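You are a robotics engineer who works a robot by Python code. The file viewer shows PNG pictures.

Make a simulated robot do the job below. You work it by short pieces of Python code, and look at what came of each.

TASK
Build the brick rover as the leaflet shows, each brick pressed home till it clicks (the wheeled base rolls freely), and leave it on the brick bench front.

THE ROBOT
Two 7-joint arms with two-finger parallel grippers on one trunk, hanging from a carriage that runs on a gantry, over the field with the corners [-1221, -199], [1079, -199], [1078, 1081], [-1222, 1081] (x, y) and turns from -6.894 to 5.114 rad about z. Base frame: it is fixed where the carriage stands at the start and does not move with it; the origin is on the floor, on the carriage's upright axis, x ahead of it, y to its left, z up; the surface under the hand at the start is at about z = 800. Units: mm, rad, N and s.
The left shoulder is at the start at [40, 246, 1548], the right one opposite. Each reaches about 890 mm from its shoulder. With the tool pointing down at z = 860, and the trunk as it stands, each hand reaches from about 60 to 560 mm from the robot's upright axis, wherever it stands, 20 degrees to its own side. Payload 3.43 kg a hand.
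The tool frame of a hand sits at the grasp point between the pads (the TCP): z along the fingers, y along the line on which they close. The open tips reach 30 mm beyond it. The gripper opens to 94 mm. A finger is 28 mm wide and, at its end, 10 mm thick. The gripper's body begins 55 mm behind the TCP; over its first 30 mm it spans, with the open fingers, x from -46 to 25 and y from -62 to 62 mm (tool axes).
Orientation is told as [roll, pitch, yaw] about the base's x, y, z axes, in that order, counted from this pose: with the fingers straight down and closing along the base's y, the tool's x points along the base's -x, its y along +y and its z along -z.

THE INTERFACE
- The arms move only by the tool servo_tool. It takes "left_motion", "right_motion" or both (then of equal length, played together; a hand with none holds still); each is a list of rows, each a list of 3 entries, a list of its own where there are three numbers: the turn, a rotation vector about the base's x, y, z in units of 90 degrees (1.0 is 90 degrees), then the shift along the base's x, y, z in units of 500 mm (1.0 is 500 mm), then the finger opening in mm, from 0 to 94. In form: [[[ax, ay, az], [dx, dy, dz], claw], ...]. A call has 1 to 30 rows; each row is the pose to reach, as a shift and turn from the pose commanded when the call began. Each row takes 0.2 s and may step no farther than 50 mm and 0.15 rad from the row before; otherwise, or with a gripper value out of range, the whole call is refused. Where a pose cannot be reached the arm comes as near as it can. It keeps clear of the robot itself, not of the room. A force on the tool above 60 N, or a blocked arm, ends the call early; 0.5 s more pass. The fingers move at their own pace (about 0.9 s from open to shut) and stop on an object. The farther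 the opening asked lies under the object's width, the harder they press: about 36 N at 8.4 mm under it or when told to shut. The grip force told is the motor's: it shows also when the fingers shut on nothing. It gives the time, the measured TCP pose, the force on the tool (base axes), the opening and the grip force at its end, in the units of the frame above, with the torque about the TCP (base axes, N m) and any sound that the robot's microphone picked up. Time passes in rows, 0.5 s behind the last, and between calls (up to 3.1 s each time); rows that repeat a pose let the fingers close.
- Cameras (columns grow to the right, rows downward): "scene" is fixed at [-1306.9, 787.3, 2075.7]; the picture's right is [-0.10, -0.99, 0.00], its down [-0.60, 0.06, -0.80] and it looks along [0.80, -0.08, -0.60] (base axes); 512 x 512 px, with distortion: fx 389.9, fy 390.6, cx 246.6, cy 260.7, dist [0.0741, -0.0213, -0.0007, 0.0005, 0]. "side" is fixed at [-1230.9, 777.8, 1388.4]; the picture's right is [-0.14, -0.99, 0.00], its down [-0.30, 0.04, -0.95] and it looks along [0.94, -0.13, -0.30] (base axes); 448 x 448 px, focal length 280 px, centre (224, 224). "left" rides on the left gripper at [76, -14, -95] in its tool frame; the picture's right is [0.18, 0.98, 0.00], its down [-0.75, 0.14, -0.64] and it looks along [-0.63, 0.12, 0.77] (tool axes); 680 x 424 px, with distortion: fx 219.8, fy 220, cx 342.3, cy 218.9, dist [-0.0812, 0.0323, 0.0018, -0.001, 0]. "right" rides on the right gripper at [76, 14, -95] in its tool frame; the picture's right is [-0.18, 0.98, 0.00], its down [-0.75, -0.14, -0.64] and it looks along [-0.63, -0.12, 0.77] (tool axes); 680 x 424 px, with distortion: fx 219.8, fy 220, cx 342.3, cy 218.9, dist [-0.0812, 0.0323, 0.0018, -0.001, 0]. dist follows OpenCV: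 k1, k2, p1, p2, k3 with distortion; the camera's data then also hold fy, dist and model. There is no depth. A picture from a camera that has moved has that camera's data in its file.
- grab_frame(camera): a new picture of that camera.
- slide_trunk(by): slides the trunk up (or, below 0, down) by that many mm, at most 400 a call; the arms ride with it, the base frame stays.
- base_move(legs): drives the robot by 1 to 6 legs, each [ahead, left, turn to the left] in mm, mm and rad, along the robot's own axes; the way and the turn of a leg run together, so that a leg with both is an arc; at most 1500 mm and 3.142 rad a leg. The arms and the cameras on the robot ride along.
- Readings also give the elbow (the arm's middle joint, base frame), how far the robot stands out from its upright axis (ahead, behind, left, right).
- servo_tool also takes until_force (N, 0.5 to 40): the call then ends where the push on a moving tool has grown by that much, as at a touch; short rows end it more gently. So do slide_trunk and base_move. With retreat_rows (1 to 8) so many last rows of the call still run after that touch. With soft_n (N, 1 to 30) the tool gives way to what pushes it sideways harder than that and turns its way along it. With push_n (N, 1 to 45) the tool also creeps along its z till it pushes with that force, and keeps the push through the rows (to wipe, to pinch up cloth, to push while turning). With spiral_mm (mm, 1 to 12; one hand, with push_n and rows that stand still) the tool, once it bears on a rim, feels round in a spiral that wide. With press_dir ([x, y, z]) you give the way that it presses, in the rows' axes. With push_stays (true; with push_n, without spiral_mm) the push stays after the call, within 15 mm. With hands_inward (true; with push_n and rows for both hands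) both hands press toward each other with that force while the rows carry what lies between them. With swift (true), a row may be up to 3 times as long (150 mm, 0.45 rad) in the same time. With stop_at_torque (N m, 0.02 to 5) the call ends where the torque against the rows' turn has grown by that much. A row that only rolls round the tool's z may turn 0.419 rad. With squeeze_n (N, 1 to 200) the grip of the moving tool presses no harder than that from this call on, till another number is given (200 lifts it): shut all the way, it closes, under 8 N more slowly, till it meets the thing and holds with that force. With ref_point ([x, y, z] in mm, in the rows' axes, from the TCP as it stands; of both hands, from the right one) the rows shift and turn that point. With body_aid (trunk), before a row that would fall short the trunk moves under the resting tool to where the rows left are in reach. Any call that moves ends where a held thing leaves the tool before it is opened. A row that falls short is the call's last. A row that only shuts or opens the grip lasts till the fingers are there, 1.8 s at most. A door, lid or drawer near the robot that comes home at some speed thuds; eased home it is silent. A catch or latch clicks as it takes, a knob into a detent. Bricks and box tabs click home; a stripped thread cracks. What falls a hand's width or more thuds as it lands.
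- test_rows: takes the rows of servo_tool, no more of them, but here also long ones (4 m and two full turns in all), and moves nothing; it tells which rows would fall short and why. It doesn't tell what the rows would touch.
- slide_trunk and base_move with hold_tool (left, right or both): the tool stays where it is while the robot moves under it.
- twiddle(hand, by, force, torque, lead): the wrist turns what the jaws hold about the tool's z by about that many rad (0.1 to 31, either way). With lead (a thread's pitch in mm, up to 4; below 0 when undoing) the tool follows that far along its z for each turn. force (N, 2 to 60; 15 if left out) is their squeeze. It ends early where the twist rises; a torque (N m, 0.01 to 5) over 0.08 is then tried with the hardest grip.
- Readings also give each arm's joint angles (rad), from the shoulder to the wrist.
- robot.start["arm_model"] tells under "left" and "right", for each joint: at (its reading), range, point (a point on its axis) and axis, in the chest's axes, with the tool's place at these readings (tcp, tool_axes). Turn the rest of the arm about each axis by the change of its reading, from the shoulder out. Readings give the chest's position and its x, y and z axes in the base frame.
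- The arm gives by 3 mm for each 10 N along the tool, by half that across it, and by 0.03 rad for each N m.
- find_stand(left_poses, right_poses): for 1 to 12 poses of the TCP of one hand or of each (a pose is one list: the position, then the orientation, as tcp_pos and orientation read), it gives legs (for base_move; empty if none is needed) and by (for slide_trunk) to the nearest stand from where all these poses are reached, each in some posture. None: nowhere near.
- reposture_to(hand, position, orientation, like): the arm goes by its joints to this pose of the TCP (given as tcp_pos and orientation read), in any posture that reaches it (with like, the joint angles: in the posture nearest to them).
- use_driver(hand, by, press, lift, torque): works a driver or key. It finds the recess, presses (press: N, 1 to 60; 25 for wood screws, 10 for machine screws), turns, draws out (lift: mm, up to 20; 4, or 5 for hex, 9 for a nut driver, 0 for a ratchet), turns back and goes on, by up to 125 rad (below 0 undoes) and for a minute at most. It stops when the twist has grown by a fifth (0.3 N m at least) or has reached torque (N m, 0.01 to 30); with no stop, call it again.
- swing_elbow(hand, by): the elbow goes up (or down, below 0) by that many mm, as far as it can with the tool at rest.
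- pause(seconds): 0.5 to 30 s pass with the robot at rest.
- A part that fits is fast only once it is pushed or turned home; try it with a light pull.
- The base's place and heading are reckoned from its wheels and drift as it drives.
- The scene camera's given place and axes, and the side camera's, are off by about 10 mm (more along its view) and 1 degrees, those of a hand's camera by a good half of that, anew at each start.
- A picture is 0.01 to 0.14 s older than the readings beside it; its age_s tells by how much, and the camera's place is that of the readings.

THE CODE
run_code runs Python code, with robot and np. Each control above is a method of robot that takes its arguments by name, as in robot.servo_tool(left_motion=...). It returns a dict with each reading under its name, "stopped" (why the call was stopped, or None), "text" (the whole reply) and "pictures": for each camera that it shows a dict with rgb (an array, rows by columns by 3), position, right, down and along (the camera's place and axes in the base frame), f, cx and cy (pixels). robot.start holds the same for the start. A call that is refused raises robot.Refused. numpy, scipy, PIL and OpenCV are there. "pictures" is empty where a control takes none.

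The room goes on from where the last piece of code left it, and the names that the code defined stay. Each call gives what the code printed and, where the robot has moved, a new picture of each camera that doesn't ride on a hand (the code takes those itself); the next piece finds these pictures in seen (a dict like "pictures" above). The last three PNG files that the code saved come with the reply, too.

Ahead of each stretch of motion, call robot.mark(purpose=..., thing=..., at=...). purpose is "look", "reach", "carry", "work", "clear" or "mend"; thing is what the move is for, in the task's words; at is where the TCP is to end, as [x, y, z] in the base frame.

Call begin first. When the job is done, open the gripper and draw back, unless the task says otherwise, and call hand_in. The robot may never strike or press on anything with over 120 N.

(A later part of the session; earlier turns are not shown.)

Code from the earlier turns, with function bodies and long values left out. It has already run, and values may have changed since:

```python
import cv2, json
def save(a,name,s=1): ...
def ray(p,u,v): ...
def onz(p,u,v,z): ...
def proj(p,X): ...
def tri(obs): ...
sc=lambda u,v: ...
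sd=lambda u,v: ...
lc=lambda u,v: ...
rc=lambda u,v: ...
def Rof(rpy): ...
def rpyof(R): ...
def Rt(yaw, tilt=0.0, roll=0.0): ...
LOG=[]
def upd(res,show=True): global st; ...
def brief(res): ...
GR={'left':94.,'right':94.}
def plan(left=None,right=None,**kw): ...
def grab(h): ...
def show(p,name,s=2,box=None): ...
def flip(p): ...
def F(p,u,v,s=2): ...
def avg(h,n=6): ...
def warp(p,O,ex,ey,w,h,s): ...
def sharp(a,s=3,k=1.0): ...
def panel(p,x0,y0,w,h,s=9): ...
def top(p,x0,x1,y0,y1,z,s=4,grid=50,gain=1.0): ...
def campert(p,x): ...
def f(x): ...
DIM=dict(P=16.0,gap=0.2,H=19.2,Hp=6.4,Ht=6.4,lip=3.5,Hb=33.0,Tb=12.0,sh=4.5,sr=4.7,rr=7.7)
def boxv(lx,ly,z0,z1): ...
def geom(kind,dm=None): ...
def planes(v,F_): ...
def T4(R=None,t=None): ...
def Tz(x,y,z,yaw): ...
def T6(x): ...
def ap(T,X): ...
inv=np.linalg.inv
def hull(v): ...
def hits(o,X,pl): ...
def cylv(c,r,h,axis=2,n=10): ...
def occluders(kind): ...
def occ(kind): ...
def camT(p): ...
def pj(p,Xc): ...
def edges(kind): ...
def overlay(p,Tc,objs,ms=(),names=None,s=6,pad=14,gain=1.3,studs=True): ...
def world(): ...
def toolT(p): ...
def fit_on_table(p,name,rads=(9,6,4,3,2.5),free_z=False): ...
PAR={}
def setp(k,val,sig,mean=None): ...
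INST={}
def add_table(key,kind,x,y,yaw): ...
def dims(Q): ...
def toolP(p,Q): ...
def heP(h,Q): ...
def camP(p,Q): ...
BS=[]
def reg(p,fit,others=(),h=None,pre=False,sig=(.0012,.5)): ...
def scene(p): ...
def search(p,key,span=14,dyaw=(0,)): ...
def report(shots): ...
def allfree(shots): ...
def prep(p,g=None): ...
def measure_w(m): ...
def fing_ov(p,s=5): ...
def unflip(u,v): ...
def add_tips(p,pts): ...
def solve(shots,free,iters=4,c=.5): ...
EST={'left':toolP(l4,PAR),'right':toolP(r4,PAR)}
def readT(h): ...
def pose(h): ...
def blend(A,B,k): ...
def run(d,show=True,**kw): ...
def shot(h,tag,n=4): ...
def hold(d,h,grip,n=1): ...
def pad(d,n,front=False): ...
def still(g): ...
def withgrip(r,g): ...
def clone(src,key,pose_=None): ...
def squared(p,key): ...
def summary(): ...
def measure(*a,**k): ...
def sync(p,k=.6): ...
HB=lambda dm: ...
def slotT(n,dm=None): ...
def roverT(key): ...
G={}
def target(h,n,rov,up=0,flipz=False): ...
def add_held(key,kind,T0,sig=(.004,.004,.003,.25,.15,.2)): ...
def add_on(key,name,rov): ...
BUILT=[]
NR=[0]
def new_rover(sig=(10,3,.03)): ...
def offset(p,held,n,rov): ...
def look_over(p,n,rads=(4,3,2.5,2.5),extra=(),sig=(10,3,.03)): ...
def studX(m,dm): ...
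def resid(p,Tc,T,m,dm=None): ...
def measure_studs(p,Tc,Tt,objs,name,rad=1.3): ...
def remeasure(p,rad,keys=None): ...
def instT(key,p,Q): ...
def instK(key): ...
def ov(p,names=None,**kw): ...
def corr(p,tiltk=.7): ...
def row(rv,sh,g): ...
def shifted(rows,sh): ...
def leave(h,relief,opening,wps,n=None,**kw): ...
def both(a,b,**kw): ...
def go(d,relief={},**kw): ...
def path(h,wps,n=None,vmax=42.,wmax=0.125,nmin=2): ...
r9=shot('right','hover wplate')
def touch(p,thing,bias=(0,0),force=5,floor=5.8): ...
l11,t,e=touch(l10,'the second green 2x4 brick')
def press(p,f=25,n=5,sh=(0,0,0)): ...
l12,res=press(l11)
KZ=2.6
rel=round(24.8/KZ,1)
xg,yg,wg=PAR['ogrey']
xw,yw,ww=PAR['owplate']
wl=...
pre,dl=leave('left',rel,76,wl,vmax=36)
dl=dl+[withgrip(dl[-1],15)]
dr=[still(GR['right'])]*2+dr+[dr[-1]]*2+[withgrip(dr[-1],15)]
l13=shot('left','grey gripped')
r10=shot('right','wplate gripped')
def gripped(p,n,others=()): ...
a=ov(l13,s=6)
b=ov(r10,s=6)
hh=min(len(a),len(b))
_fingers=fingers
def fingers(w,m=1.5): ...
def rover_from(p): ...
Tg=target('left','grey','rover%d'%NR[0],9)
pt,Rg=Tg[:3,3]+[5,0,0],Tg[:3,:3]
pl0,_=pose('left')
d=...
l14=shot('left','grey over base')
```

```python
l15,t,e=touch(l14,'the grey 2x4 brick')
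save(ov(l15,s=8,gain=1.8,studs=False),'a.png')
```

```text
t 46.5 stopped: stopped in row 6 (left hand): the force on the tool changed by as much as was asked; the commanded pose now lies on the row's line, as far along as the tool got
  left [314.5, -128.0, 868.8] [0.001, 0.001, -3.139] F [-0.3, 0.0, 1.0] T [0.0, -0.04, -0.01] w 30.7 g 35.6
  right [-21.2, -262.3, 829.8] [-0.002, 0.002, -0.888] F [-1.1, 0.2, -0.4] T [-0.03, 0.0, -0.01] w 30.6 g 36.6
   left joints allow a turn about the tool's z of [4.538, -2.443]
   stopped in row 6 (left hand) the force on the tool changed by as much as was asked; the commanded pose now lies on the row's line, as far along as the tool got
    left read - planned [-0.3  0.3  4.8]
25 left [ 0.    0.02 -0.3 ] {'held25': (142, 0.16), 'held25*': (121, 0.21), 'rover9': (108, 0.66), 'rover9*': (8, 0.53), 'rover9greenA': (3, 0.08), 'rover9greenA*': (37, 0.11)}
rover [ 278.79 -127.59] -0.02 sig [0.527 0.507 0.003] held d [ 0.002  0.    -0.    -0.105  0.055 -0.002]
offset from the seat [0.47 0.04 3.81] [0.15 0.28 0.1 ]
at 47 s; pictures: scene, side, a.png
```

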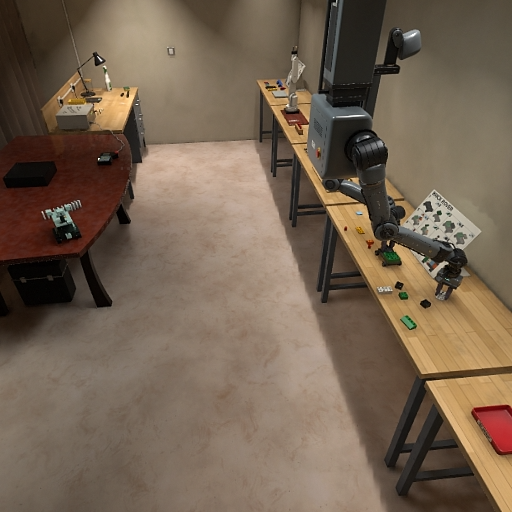

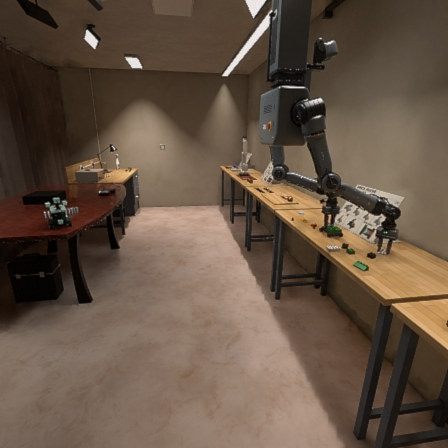

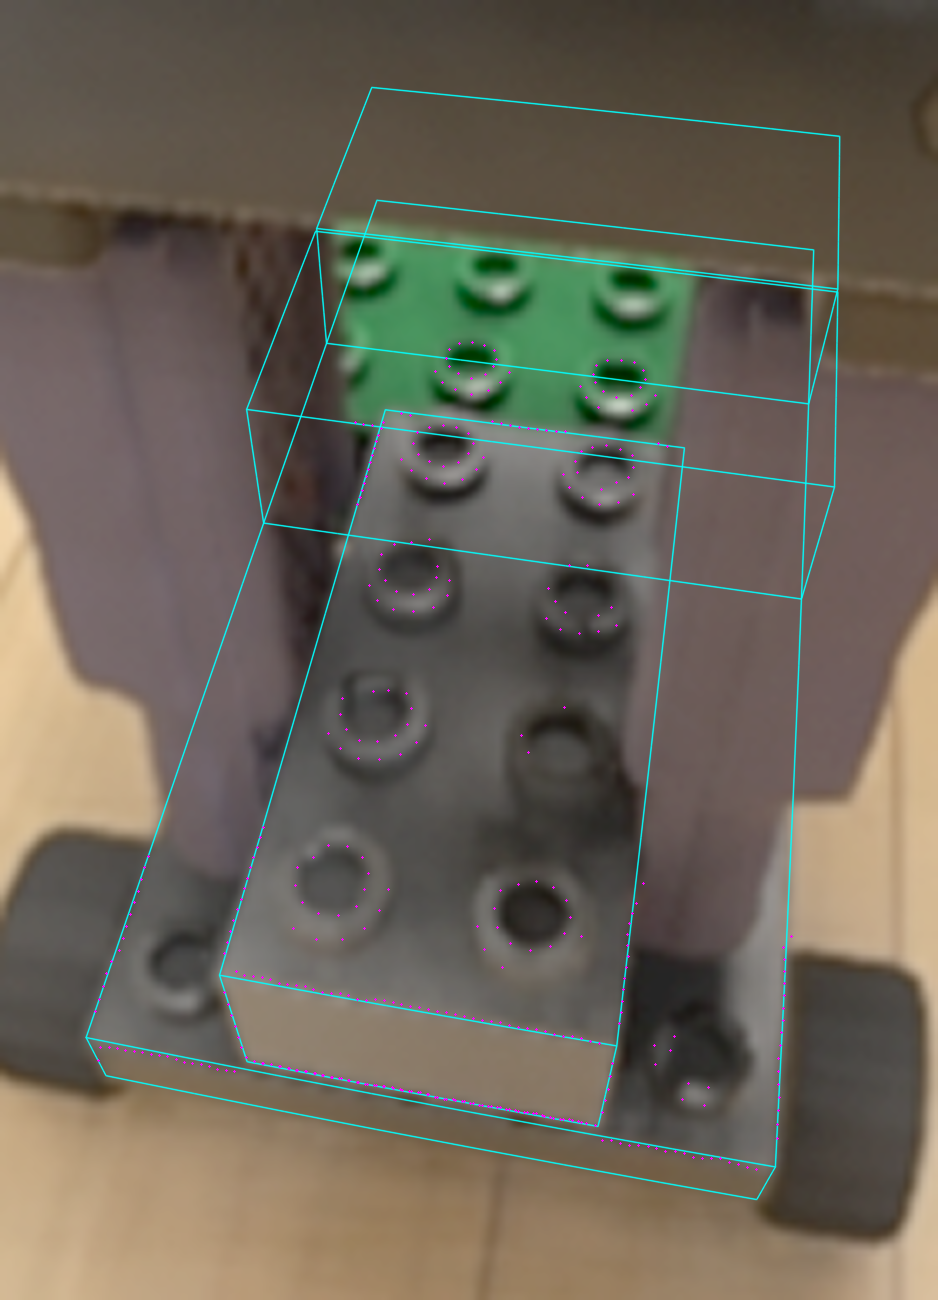

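```python
def near_held(p,key):
    def hide(X,sil):
        Xw=ap(instT(key,p,PAR),X);Ti=inv(instT(p['held'],p,PAR));ow=camP(p,PAR)[:3,3]
        return hits(ap(Ti,ow),ap(Ti,Xw),occ(INST[p['held']]['kind'])[0]-[0,0,0,2.0])
    return hide
def look_over(p,n,rads=(4,3,2.5,2.5),extra=(),sig=(10,3,.008),start=None):
    h=p['h'];rov,keys=new_rover(sig);held='held%d'%len(BS);add_held(held,INST[n]['kind'],G[h])
    if start is not None:PAR['o'+rov][:]=start
    reg(p,[held]+keys+list(extra));p['rov']=rov;p['held']=held;p['name']=n
    for k in keys:INST[k]['hide']=near_held(p,k)
    for rad in rads:
        remeasure(p,rad);s_=solve([p],['s%d'%p['id'],'o'+rov,'o'+held],3)
    report([p]);t,e=offset(p,held,n,rov)
    print('rover',PAR['o'+rov][:2].round(2),np.degrees(PAR['o'+rov][2]).round(2),'held d',PAR['o'+held].round(3))
    print('offset from the seat',t.round(2),e.round(2));return t,e
l15b=dict(l15);t,e=look_over(l15b,'grey')
save(ov(l15b,s=8,gain=1.8,studs=False),'a.png')
```

```text
26 left [-0.    0.   -0.21] {'held26': (142, 0.16), 'held26*': (121, 0.21), 'rover10': (61, 0.26), 'rover10*': (8, 0.36), 'rover10greenA': (1, 0.23), 'rover10greenA*': (36, 0.15)}
rover [ 278.98 -127.56] -0.04 held d [ 0.002  0.    -0.    -0.105  0.055 -0.002]
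offset from the seat [0.29 0.03 3.71] [0.15 0.27 0.12]
at 47 s; pictures: a.png
```

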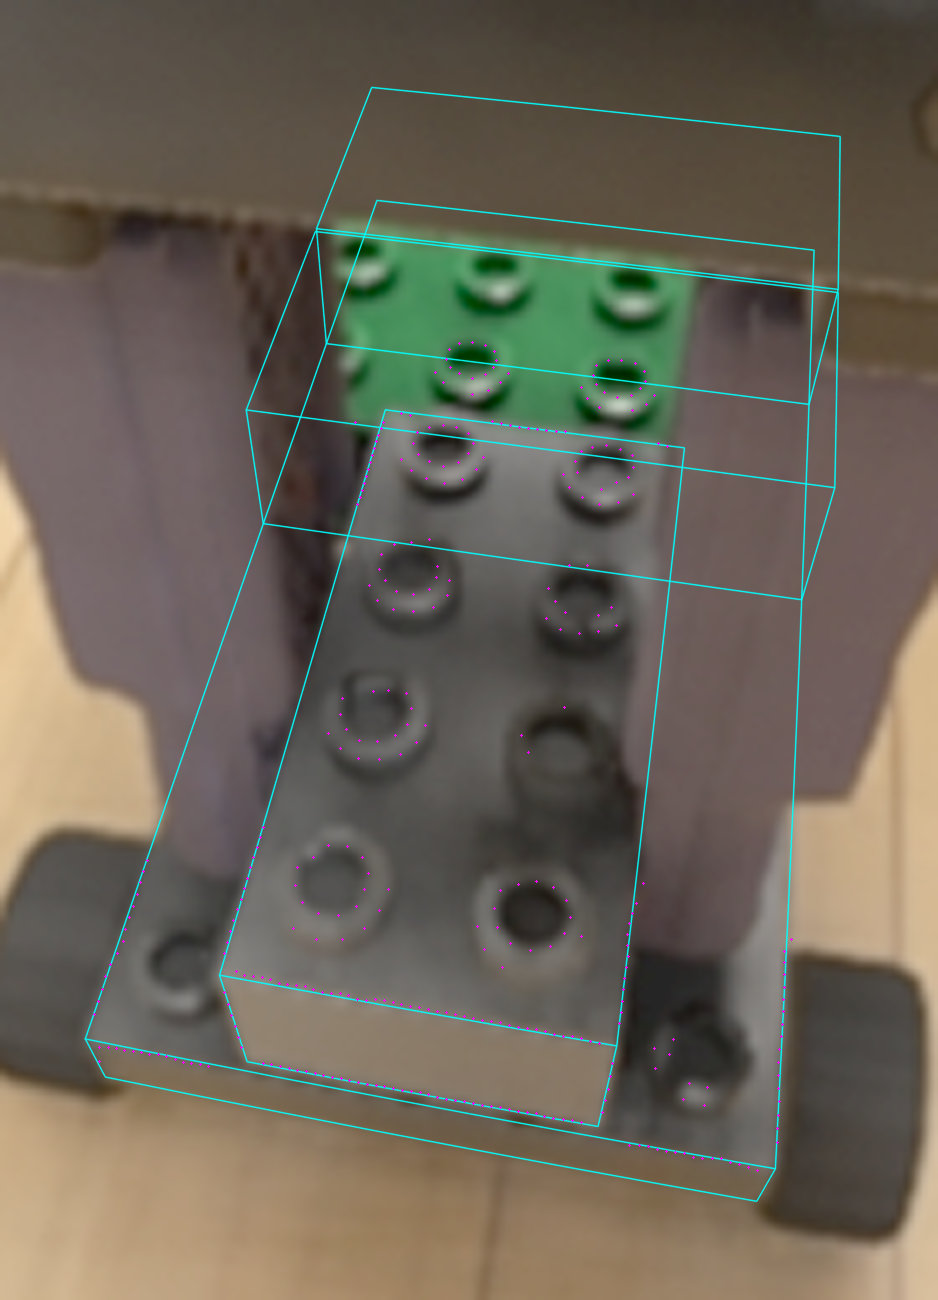

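```python
l16,res=press(l15b)
save(ov(l16,s=8,gain=1.8,studs=False),'a.png')
```

```text
t 47.8 stopped: None
  left [311.1, -128.0, 865.8] [0.001, -0.001, -3.141] F [0.6, 8.2, 24.9] T [0.25, -0.06, 0.05] w 30.7 g 36.2
  right [-21.2, -262.0, 829.8] [0.0, 0.0, -0.89] F [1.1, 0.1, 1.7] T [0.01, -0.02, -0.03] w 30.6 g 36.0
   left_mean force [0.13, 6.41, 18.81]
   right_mean force [0.53, 0.12, 0.78]
   left joints allow a turn about the tool's z of [4.538, -2.269]
    left read - planned [-3.4  0.  -3. ]
27 left [ 0.   -0.01 -0.15] {'held27': (142, 0.13), 'held27*': (130, 0.22), 'rover11': (63, 0.18), 'rover11*': (24, 0.23), 'rover11greenA': (2, 0.17), 'rover11greenA*': (37, 0.18)}
rover [ 276.95 -127.88] -0.0 held d [ 0.002  0.002  0.    -0.055  0.098  0.127]
offset from the seat [0.12 0.08 0.62] [ 0.18  0.48 -0.03]
at 48 s; pictures: scene, side, a.png
```

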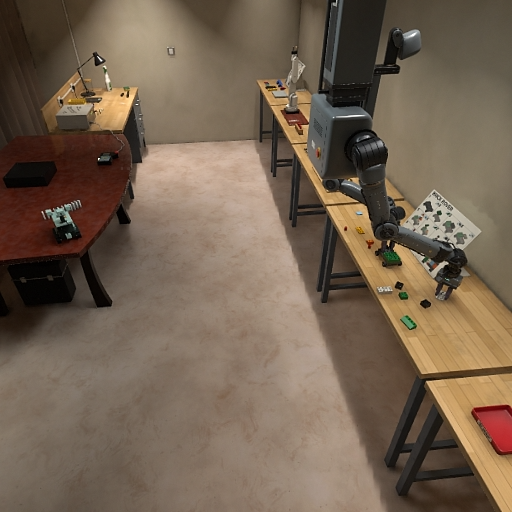

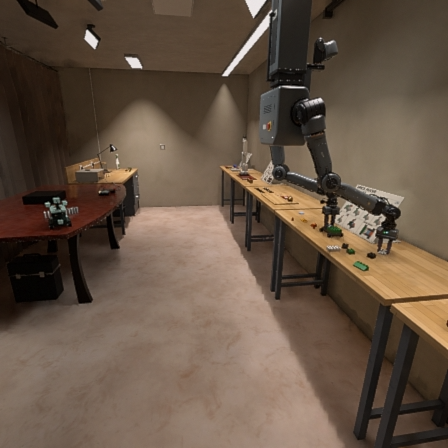

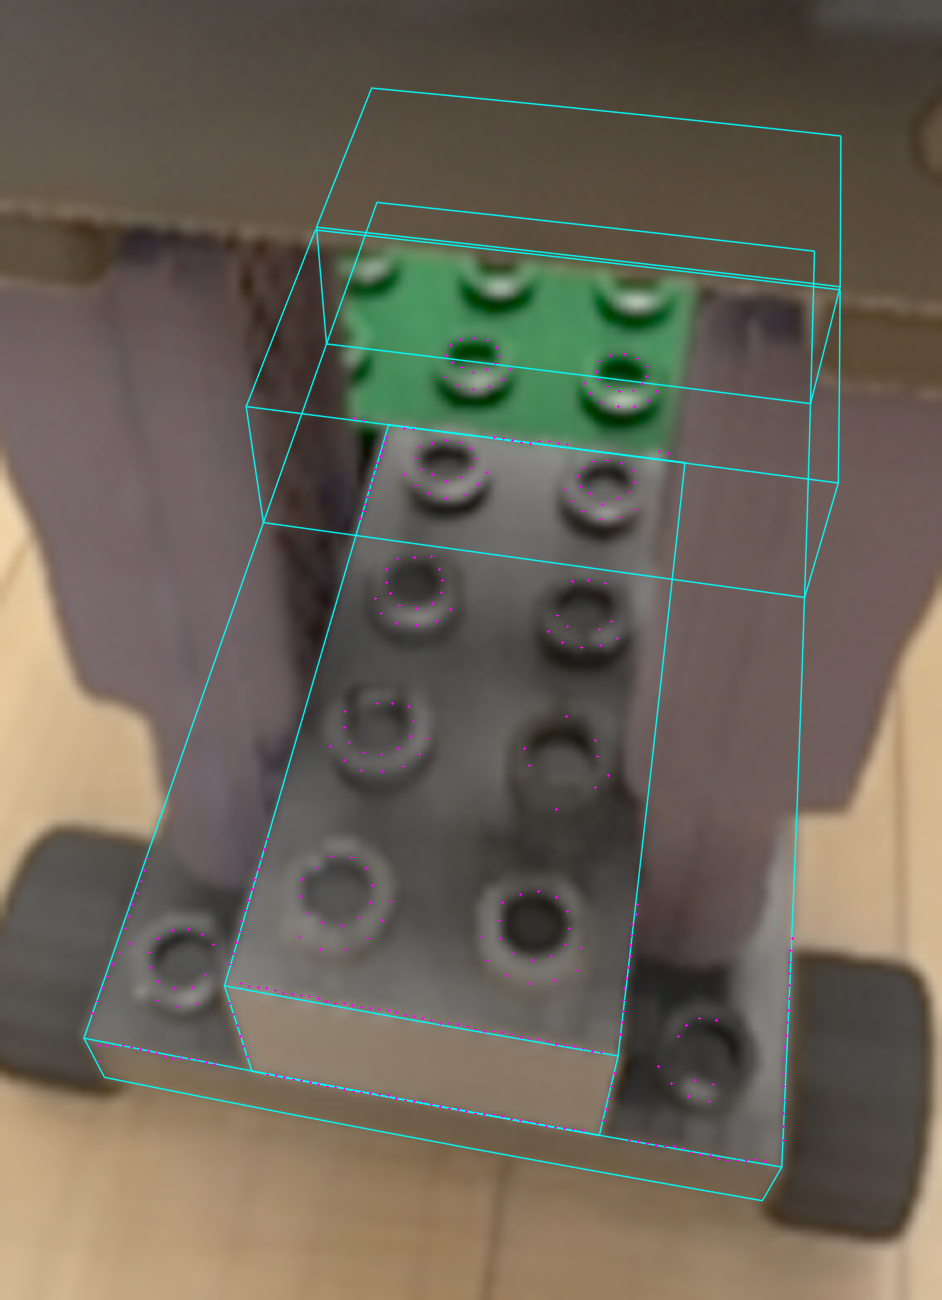

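```python
l17,res=press(l16,f=35,n=4,sh=(0,0.8,0))
save(ov(l17,s=8,gain=1.8,studs=False),'a.png')
```

```text
t 49.2 stopped: None
  left [310.6, -128.1, 865.7] [-0.001, -0.001, 3.142] F [-0.7, 10.5, 34.2] T [0.49, -0.09, 0.04] w 30.7 g 35.9
  right [-21.2, -262.0, 829.8] [0.0, 0.002, -0.89] F [-0.8, -0.1, 1.1] T [0.02, -0.04, 0.01] w 30.6 g 36.1
   left joints allow a turn about the tool's z of [4.538, -2.269]
    left read - planned [-0.5 -0.9 -0.1]
28 left [ 0.    0.01 -0.03] {'held28': (141, 0.14), 'held28*': (129, 0.24), 'rover12': (63, 0.22), 'rover12*': (25, 0.21), 'rover12greenA': (2, 0.23), 'rover12greenA*': (37, 0.17)}
rover [ 276.39 -127.63] -0.06 held d [ 0.002  0.001  0.    -0.052  0.093  0.108]
offset from the seat [0.13 0.08 0.59] [ 0.22  0.38 -0.02]
at 49 s; pictures: scene, side, a.png
```

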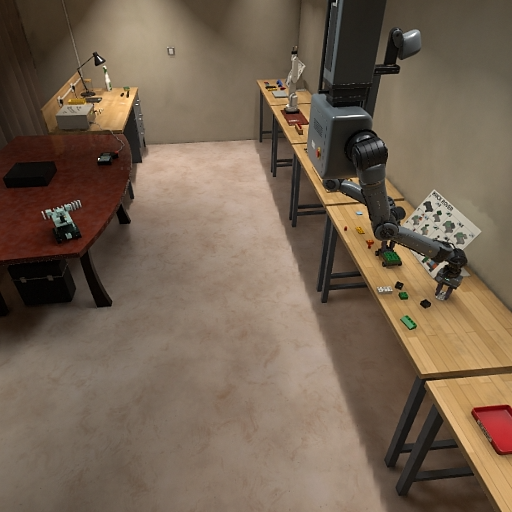

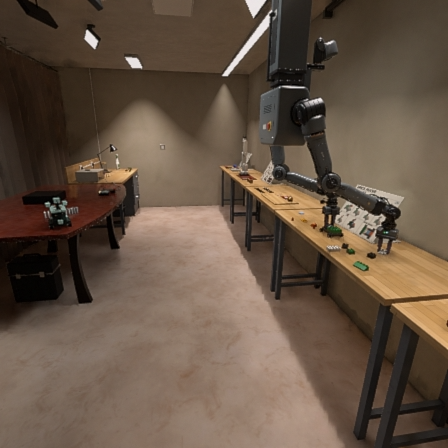

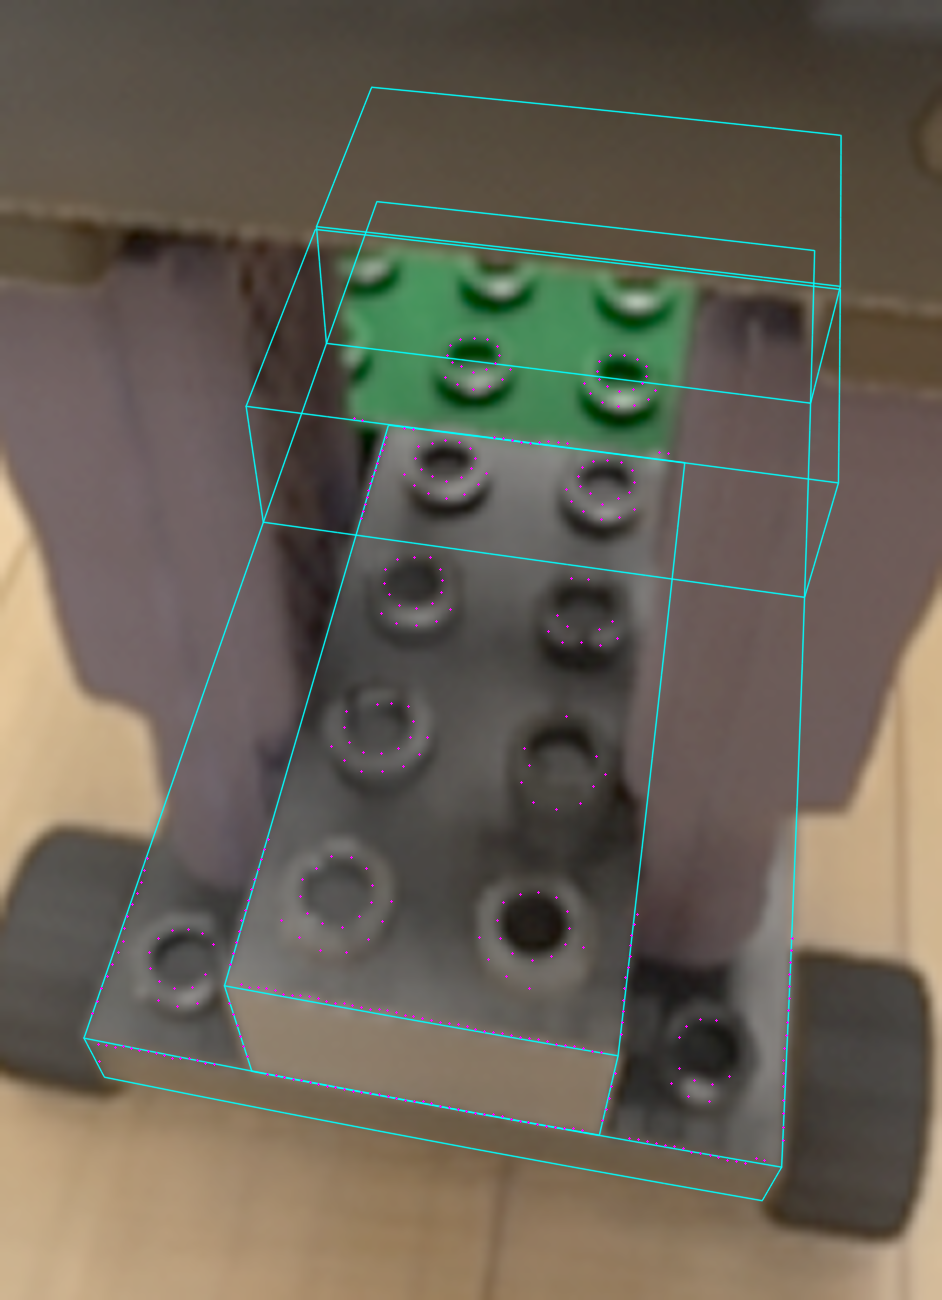

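```python
for L_ in LOG[-4:]:print([ln for ln in L_['text'].split('\n') if not ln.split(':')[0] in robot.start])
def rel_pose(p):
    return inv(instT(p['held'],p,PAR))@instT(p['rov'],p,PAR)
# seated hypothesis: brick is part of the rover, camera pose free
def seated_fit(p,n):
    q=dict(p);BUILT.append(n);rov,keys=new_rover((10,3,.05));BUILT.pop();PAR['o'+rov][:]=PAR['o'+p['rov']]
    reg(q,keys,sig=(.004,1.5));q['held']=rov+n
    for k in keys:
        if k!=rov+n:INST[k]['hide']=near_held(q,k)
    for rad in(2.5,2.5,2.5):remeasure(q,rad);solve([q],['s%d'%q['id'],'o'+rov],3)
    report([q]);print('   tool delta',PAR['s%d'%q['id']].round(4))
    for k,m in q['ms'].items():
        if m is not None and m.get('stud'):
            T=instT(k,q,PAR);Tc=camP(q,PAR);r=resid(q,Tc,T,m);J=np.array([(resid(q,Tc,T4(None,e_)@T,m)-r)/.1 for e_ in([.1,0,0],[0,.1,0])]).T
            out=[]
            for a in np.unique(m['A']):
                s_=m['A']==a
                if s_.sum()>=8:out.append((int(a),)+tuple((-np.linalg.lstsq(J[s_]*m['w'][s_,None],r[s_]*m['w'][s_],rcond=None)[0]).round(2).tolist()))
            print('   ',k,out)
    BS.remove(q) if False else None
    return q
qa=seated_fit(l17,'grey')
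save(ov(qa,s=10,gain=1.8,studs=False),'a.png')
a=np.hstack([flip(l15)[150:305,290:400],flip(l17)[150:305,290:400]]);save((255*(a/255.)**(1/1.6)).astype(np.uint8),'b.png',7)
```

```text
["left joints allow a turn about the tool's z of: [4.538, -2.618]"]
["left joints allow a turn about the tool's z of: [4.538, -2.443]", "stopped in row 6 (left hand): the force on the tool changed by as much as was asked; the commanded pose now lies on the row's line, as far along as the tool got"]
['left_mean force: [0.13, 6.41, 18.81]', 'right_mean force: [0.53, 0.12, 0.78]', "left joints allow a turn about the tool's z of: [4.538, -2.269]"]
["left joints allow a turn about the tool's z of: [4.538, -2.269]"]
29 left [-0.   -0.01  0.32] {'rover13': (63, 0.25), 'rover13*': (25, 0.23), 'rover13greenA': (2, 0.06), 'rover13greenA*': (37, 0.22), 'rover13grey': (141, 0.13), 'rover13grey*': (129, 0.22)}
   tool delta [-0.0017  0.005   0.     -0.0045 -0.0051  0.3176]
    rover13* [(28, 0.18, 0.08), (31, 0.15, 0.2)]
    rover13greenA* [(5, 0.16, 0.11), (6, 0.18, 0.02)]
    rover13grey* [(0, 0.0, -0.04), (1, -0.13, 0.17), (2, -0.0, -0.18), (3, -0.33, -0.04), (4, 0.09, 0.0), (5, -0.12, -0.29), (6, 0.12, 0.02), (7, 0.17, -0.17)]
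at 49 s; pictures: a.png, b.png
```

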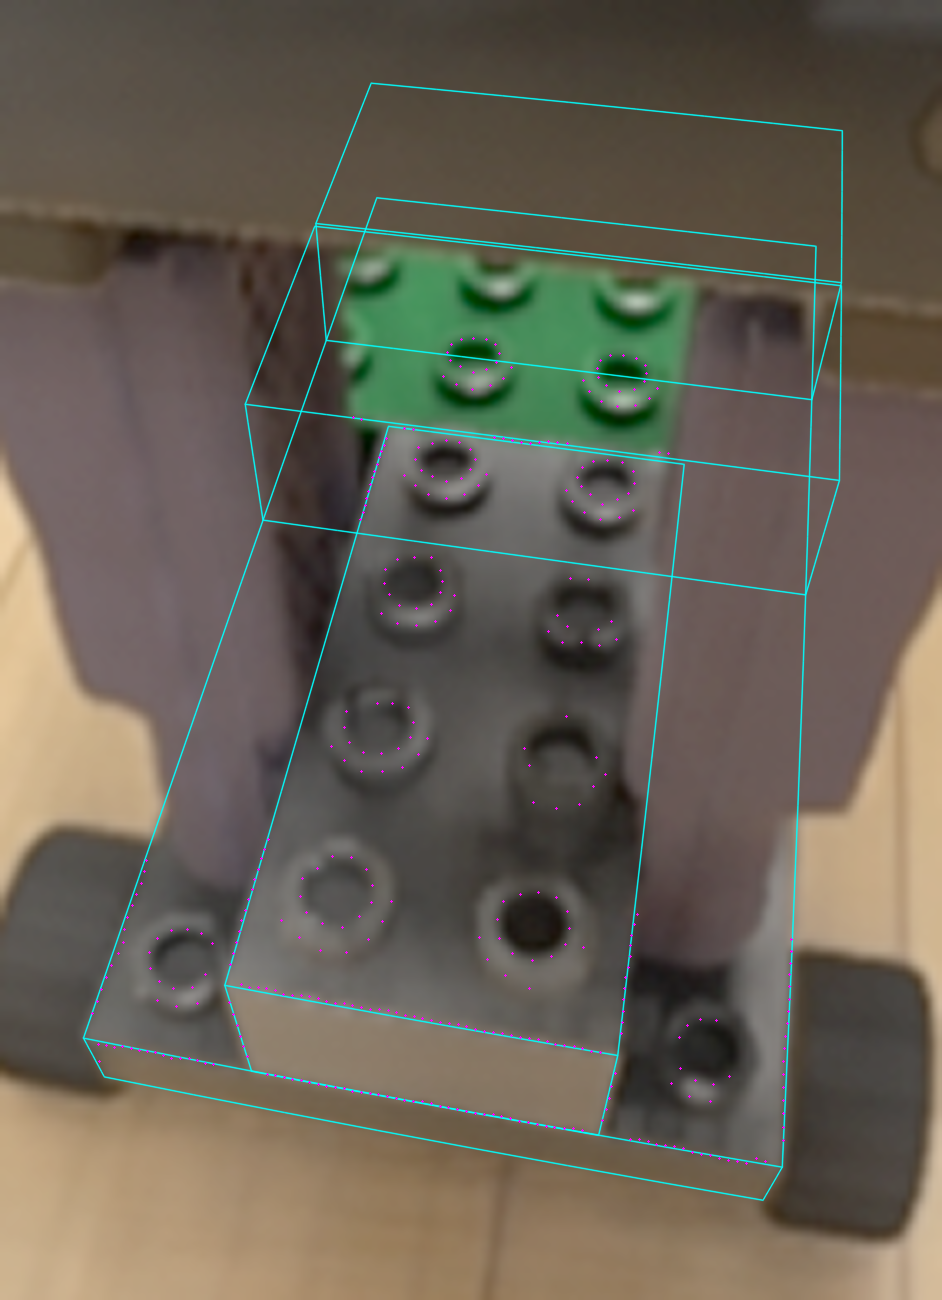

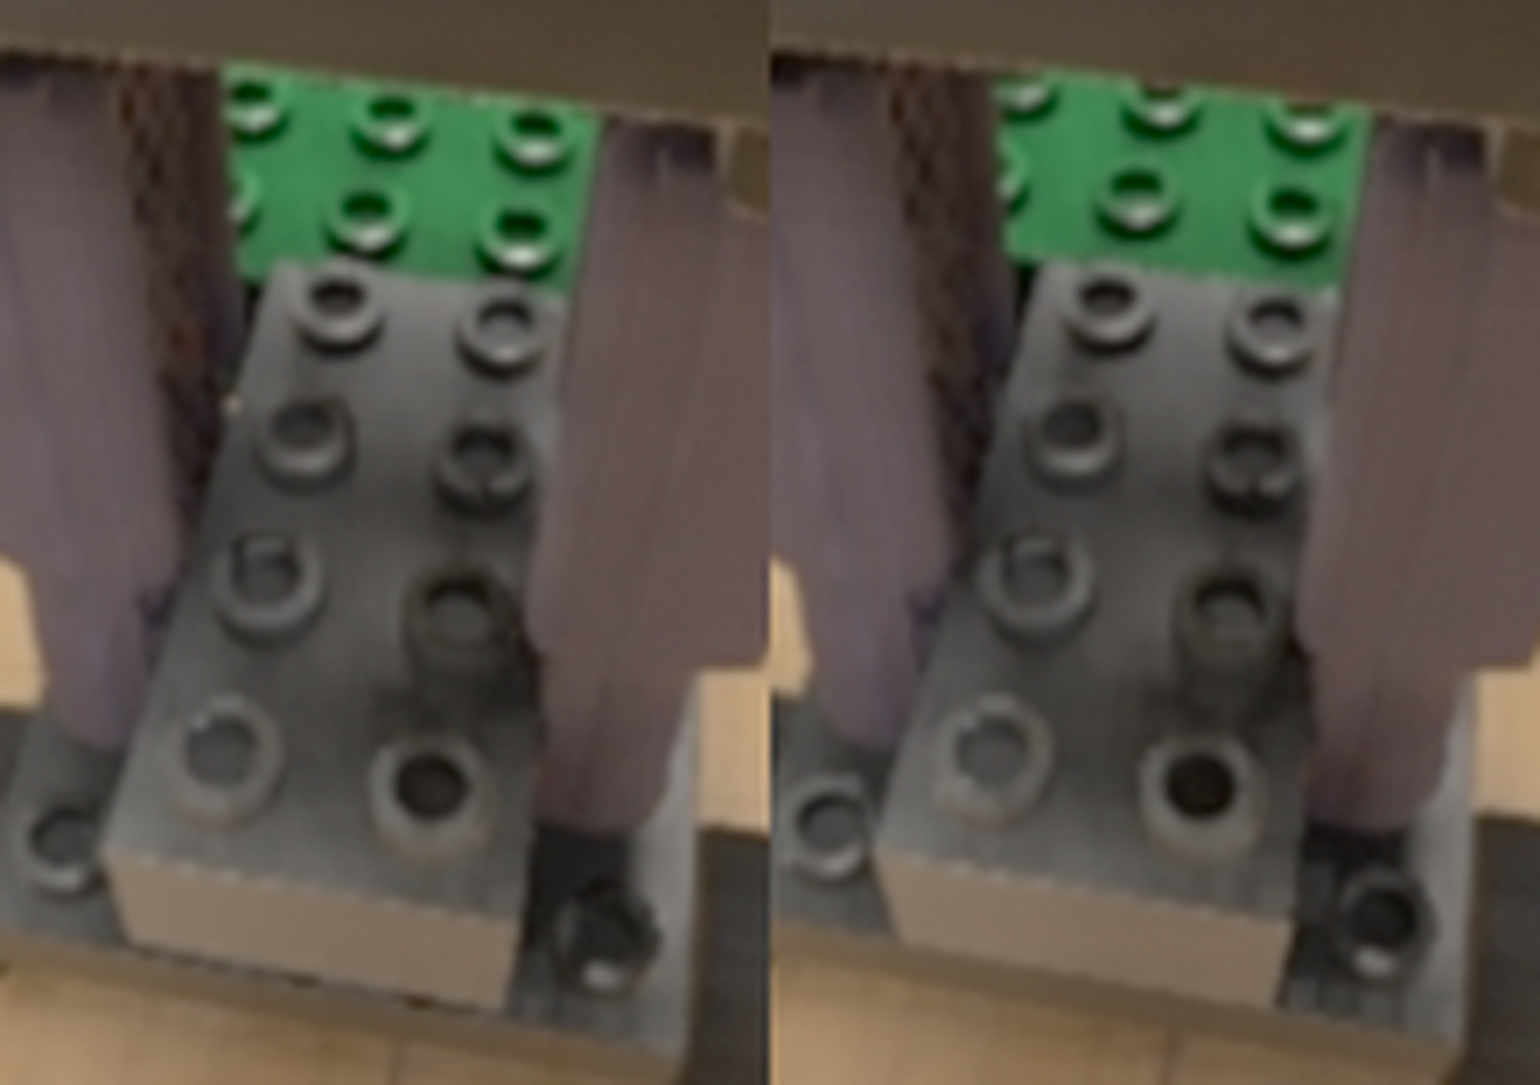

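```python
robot.mark(purpose='work',thing='the grey 2x4 brick',at=[314,-128,868])
res=run({'left_motion':[row([0,0,0],[0,-.4,6],GR['left']),row([0,0,0],[0,-.8,12],GR['left']),row([0,0,0],[0,-.8,15.3],GR['left'])]})
l18=shot('left','grey pulled')
a=np.hstack([flip(l17)[150:305,290:400],flip(l18)[150:305,290:400]]);save((255*(a/255.)**(1/1.6)).astype(np.uint8),'b.png',7)
def flow(pa,pb,box):
    x0,y0,x1,y1=box;A=flip(pa)[y0:y1,x0:x1].mean(2).astype(np.float32);B=flip(pb)[y0:y1,x0:x1].mean(2).astype(np.float32)
    W_=np.eye(2,3,dtype=np.float32);cc,W_=cv2.findTransformECC(A,B,W_,cv2.MOTION_TRANSLATION,(3,200,1e-6),None,1);return W_[:,2].round(2),round(cc,3)
for nm,box in dict(green=(326,168,372,186),greystuds=(326,189,370,206),wheel=(385,265,410,310),bench=(200,330,500,400)).items():
    try:print(nm,flow(l17,l18,box),flow(l16,l17,box))
    except Exception as ex_:print(nm,'failed')
```

```text
t 50.2 stopped: None
  left [314.7, -128.7, 867.7] [0.003, 0.004, -3.139] F [0.8, -0.4, -0.4] T [0.01, 0.01, 0.01] w 30.7 g 36.0
  right [-21.2, -262.3, 830.3] [-0.001, 0.002, -0.89] F [-0.3, 0.3, -0.5] T [0.04, -0.01, -0.04] w 30.6 g 35.7
   left joints allow a turn about the tool's z of [4.538, -2.443]
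    left read - planned [  4.1   0.2 -13.3]
green (array([-0.01, -0.01], dtype=float32), 0.998) (array([-0.  , -0.03], dtype=float32), 0.996)
greystuds (array([-0.01, -0.01], dtype=float32), 0.997) (array([-0.02,  0.03], dtype=float32), 0.996)
wheel (array([-0.03, -0.03], dtype=float32), 0.996) (array([ 0.02, -0.02], dtype=float32), 0.999)
bench (array([-1.11, -2.74], dtype=float32), 0.965) (array([0.22, 0.11], dtype=float32), 0.991)
at 50 s; pictures: scene, side, b.png
```

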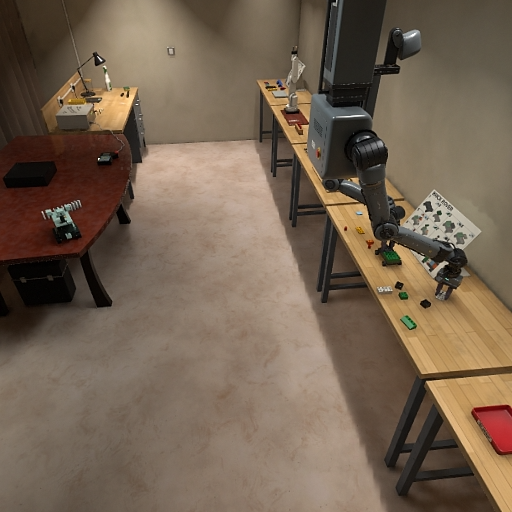

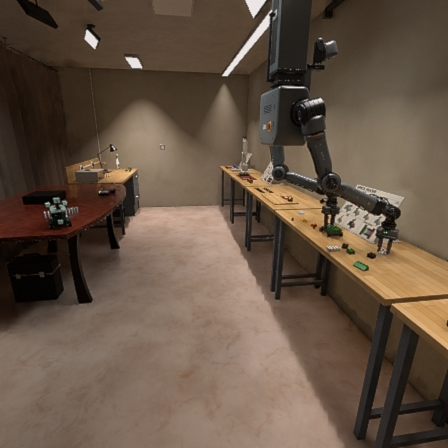

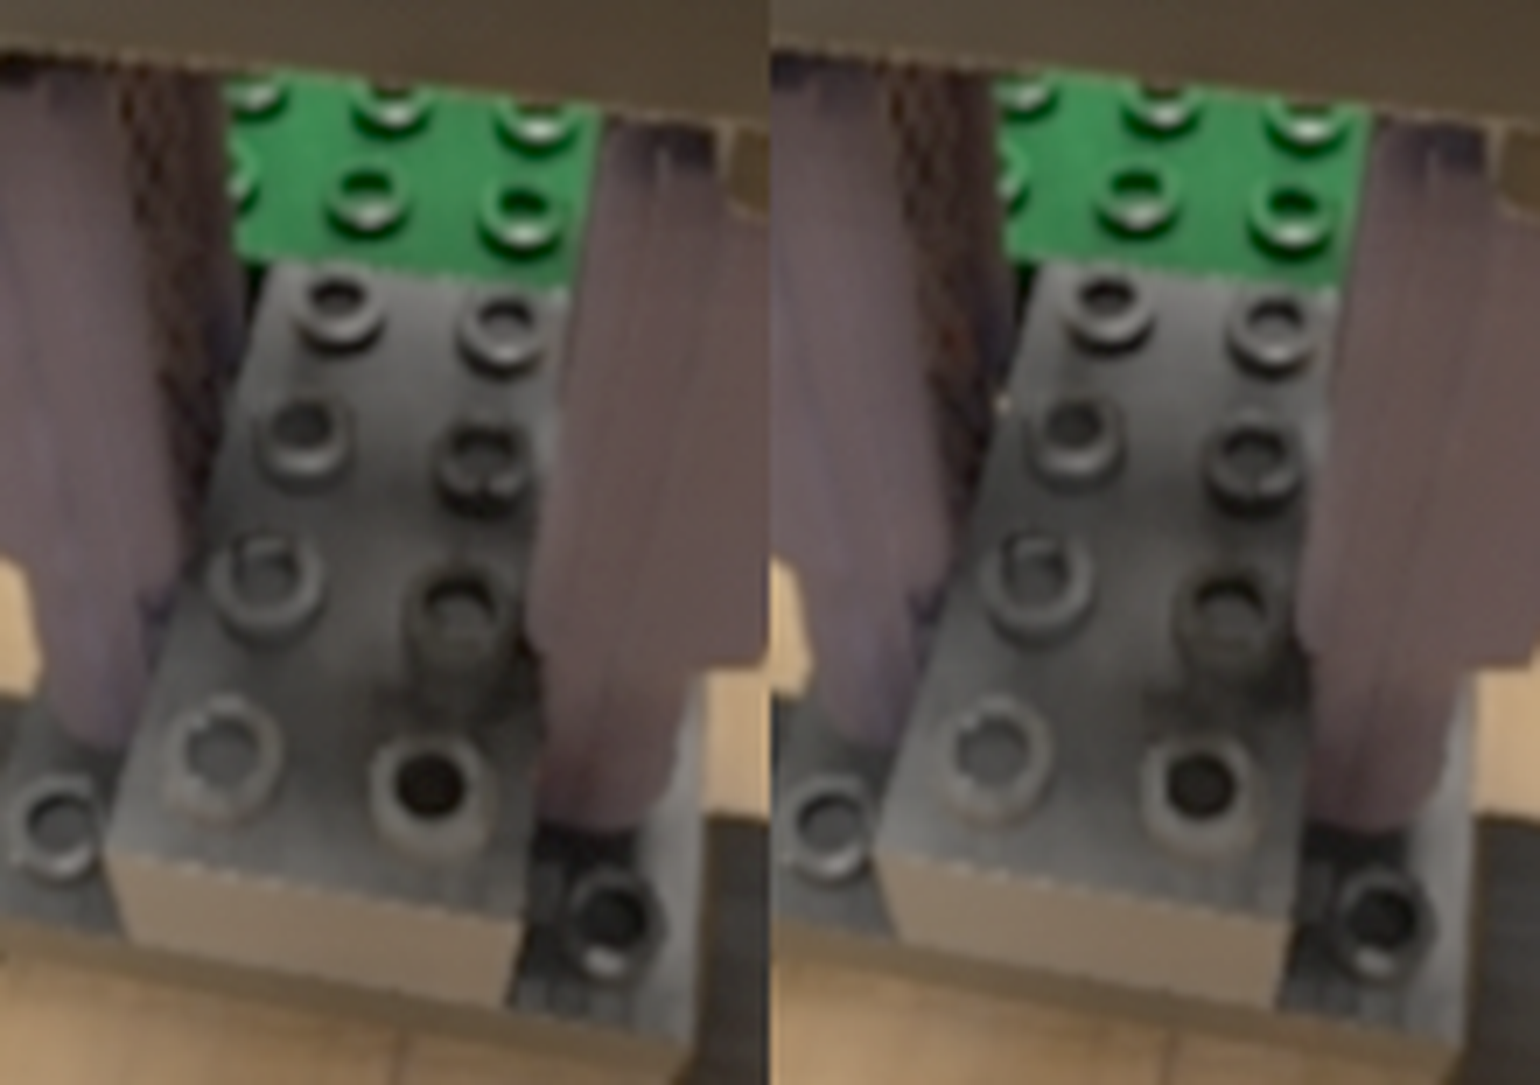

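```python
BUILT.append('grey')
t,e=0,0
Tl=toolT(l18);EST['left']=blend(Tl,T4(toolP(l15b,PAR)[:3,:3],toolP(l15b,PAR)[:3,3]*[1,1,0]+[0,0,Tl[2,3]]),.5)
zseat=PAR['zt'][0]+DIM['Hb']+G['left'][2,3];down=EST['left'][2,3]-zseat;print(EST['left'][:3,3],zseat,down)
rover_from(l15b);rov='rover%d'%NR[0]
Tg=target('right','wplate',rov,9,True);pt,Rg=Tg[:3,3]+[1,0,0],Tg[:3,:3];print(pt,np.degrees(rpyof(Rg)))
EST['left'][2,3]-=2.0
pl0,_=pose('left');pr0,_=pose('right');xt,yt,wt=PAR['otile']
wl=[(pl0+[0,0,26],None,46),(pl0+[36,0,36],None,46),([xt-30,yt,880],Rt(wt-np.pi),46),([xt,yt,862],None,46)]
wr=[(pr0+[2,2,30],None,None),(pr0+[36,24,66],None,None),(pt+[-36,-6,14],Rg,None),(pt+[-5,0,6],None,None),(pt,None,None)]
n=max(len(path('left',wl)),len(path('right',wr)))
pre,dl=leave('left',-2.0,46,wl,n=n)
d={'left_motion':pre+dl,'right_motion':[still(GR['right'])]*2+path('right',wr,n=n)}
print(n,robot.test_rows(**d)['text'])
robot.mark(purpose='carry',thing='the white plate',at=pt.round(1).tolist())
res=go(d,{'left':-2.0})
l19=shot('left','hover tile');r11=shot('right','wplate over grey')
t,e=look_over(r11,'wplate')
def hovered(p,n,others=()):
    reg(p,[n]+list(others))
    for rad in(4,3,2.5,2.5):remeasure(p,rad);solve([p],['s%d'%p['id']]+['o'+k for k in p['fit']],2)
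    report([p]);sync(p,1);print(n,PAR['o'+n][:2].round(2),np.degrees(PAR['o'+n][2]).round(2),'tool',toolP(p,PAR)[:3,3].round(2))
hovered(l19,'tile')
save(flip(r11),'r.png',2);save(ov(r11,s=8,gain=1.5,studs=False),'a.png');save(ov(l19,s=8),'b.png')
```

```text
[ 314.9100975  -128.06375202  867.36501765] 865.5896001659058 1.7754174851277185
[ 312.18413587 -127.56203397  889.55065455] [-1.66717426e-02  6.73548907e-02  1.79947593e+02]
24 every row is in reach
t 57.1 stopped: None
  left [755.4, -144.4, 862.8] [0.003, -0.002, -3.055] F [0.2, -0.1, 0.2] T [-0.01, 0.0, 0.01] w 45.8 g 0.0
  right [312.0, -126.6, 889.7] [0.001, 0.002, -3.142] F [0.1, 0.5, 0.2] T [-0.01, -0.02, -0.01] w 30.6 g 36.1
   left joints allow a turn about the tool's z of [2.967, -6.283]
   right joints allow a turn about the tool's z of [0.0, -6.283]
    left read - planned [-1.1 -0.9  0.8]
    right read - planned [-0.2  1.   0.1]
30 right [-0.   -0.01  0.55] {'held30': (132, 0.13), 'held30*': (134, 0.15), 'rover14': (116, 0.17), 'rover14*': (26, 0.19), 'rover14greenB': (15, 0.92), 'rover14greenB*': (54, 0.25), 'rover14greenA': (10, 0.39), 'rover14greenA*': (37, 0.24), 'rover14grey': (74, 0.21)}
rover [ 280.37 -128.07] 0.13 held d [ 0.001 -0.001  0.001  0.128  0.009 -0.006]
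offset from the seat [-0.37  1.    8.68] [ 0.12 -0.05 -0.09]
31 left [-0.    0.   -0.58] {'tile': (136, 0.08)}
tile [ 756.94 -143.73] 5.29 tool [ 756.36 -144.17  863.4 ]
at 57 s; pictures: scene, side, r.png, a.png, b.png
```

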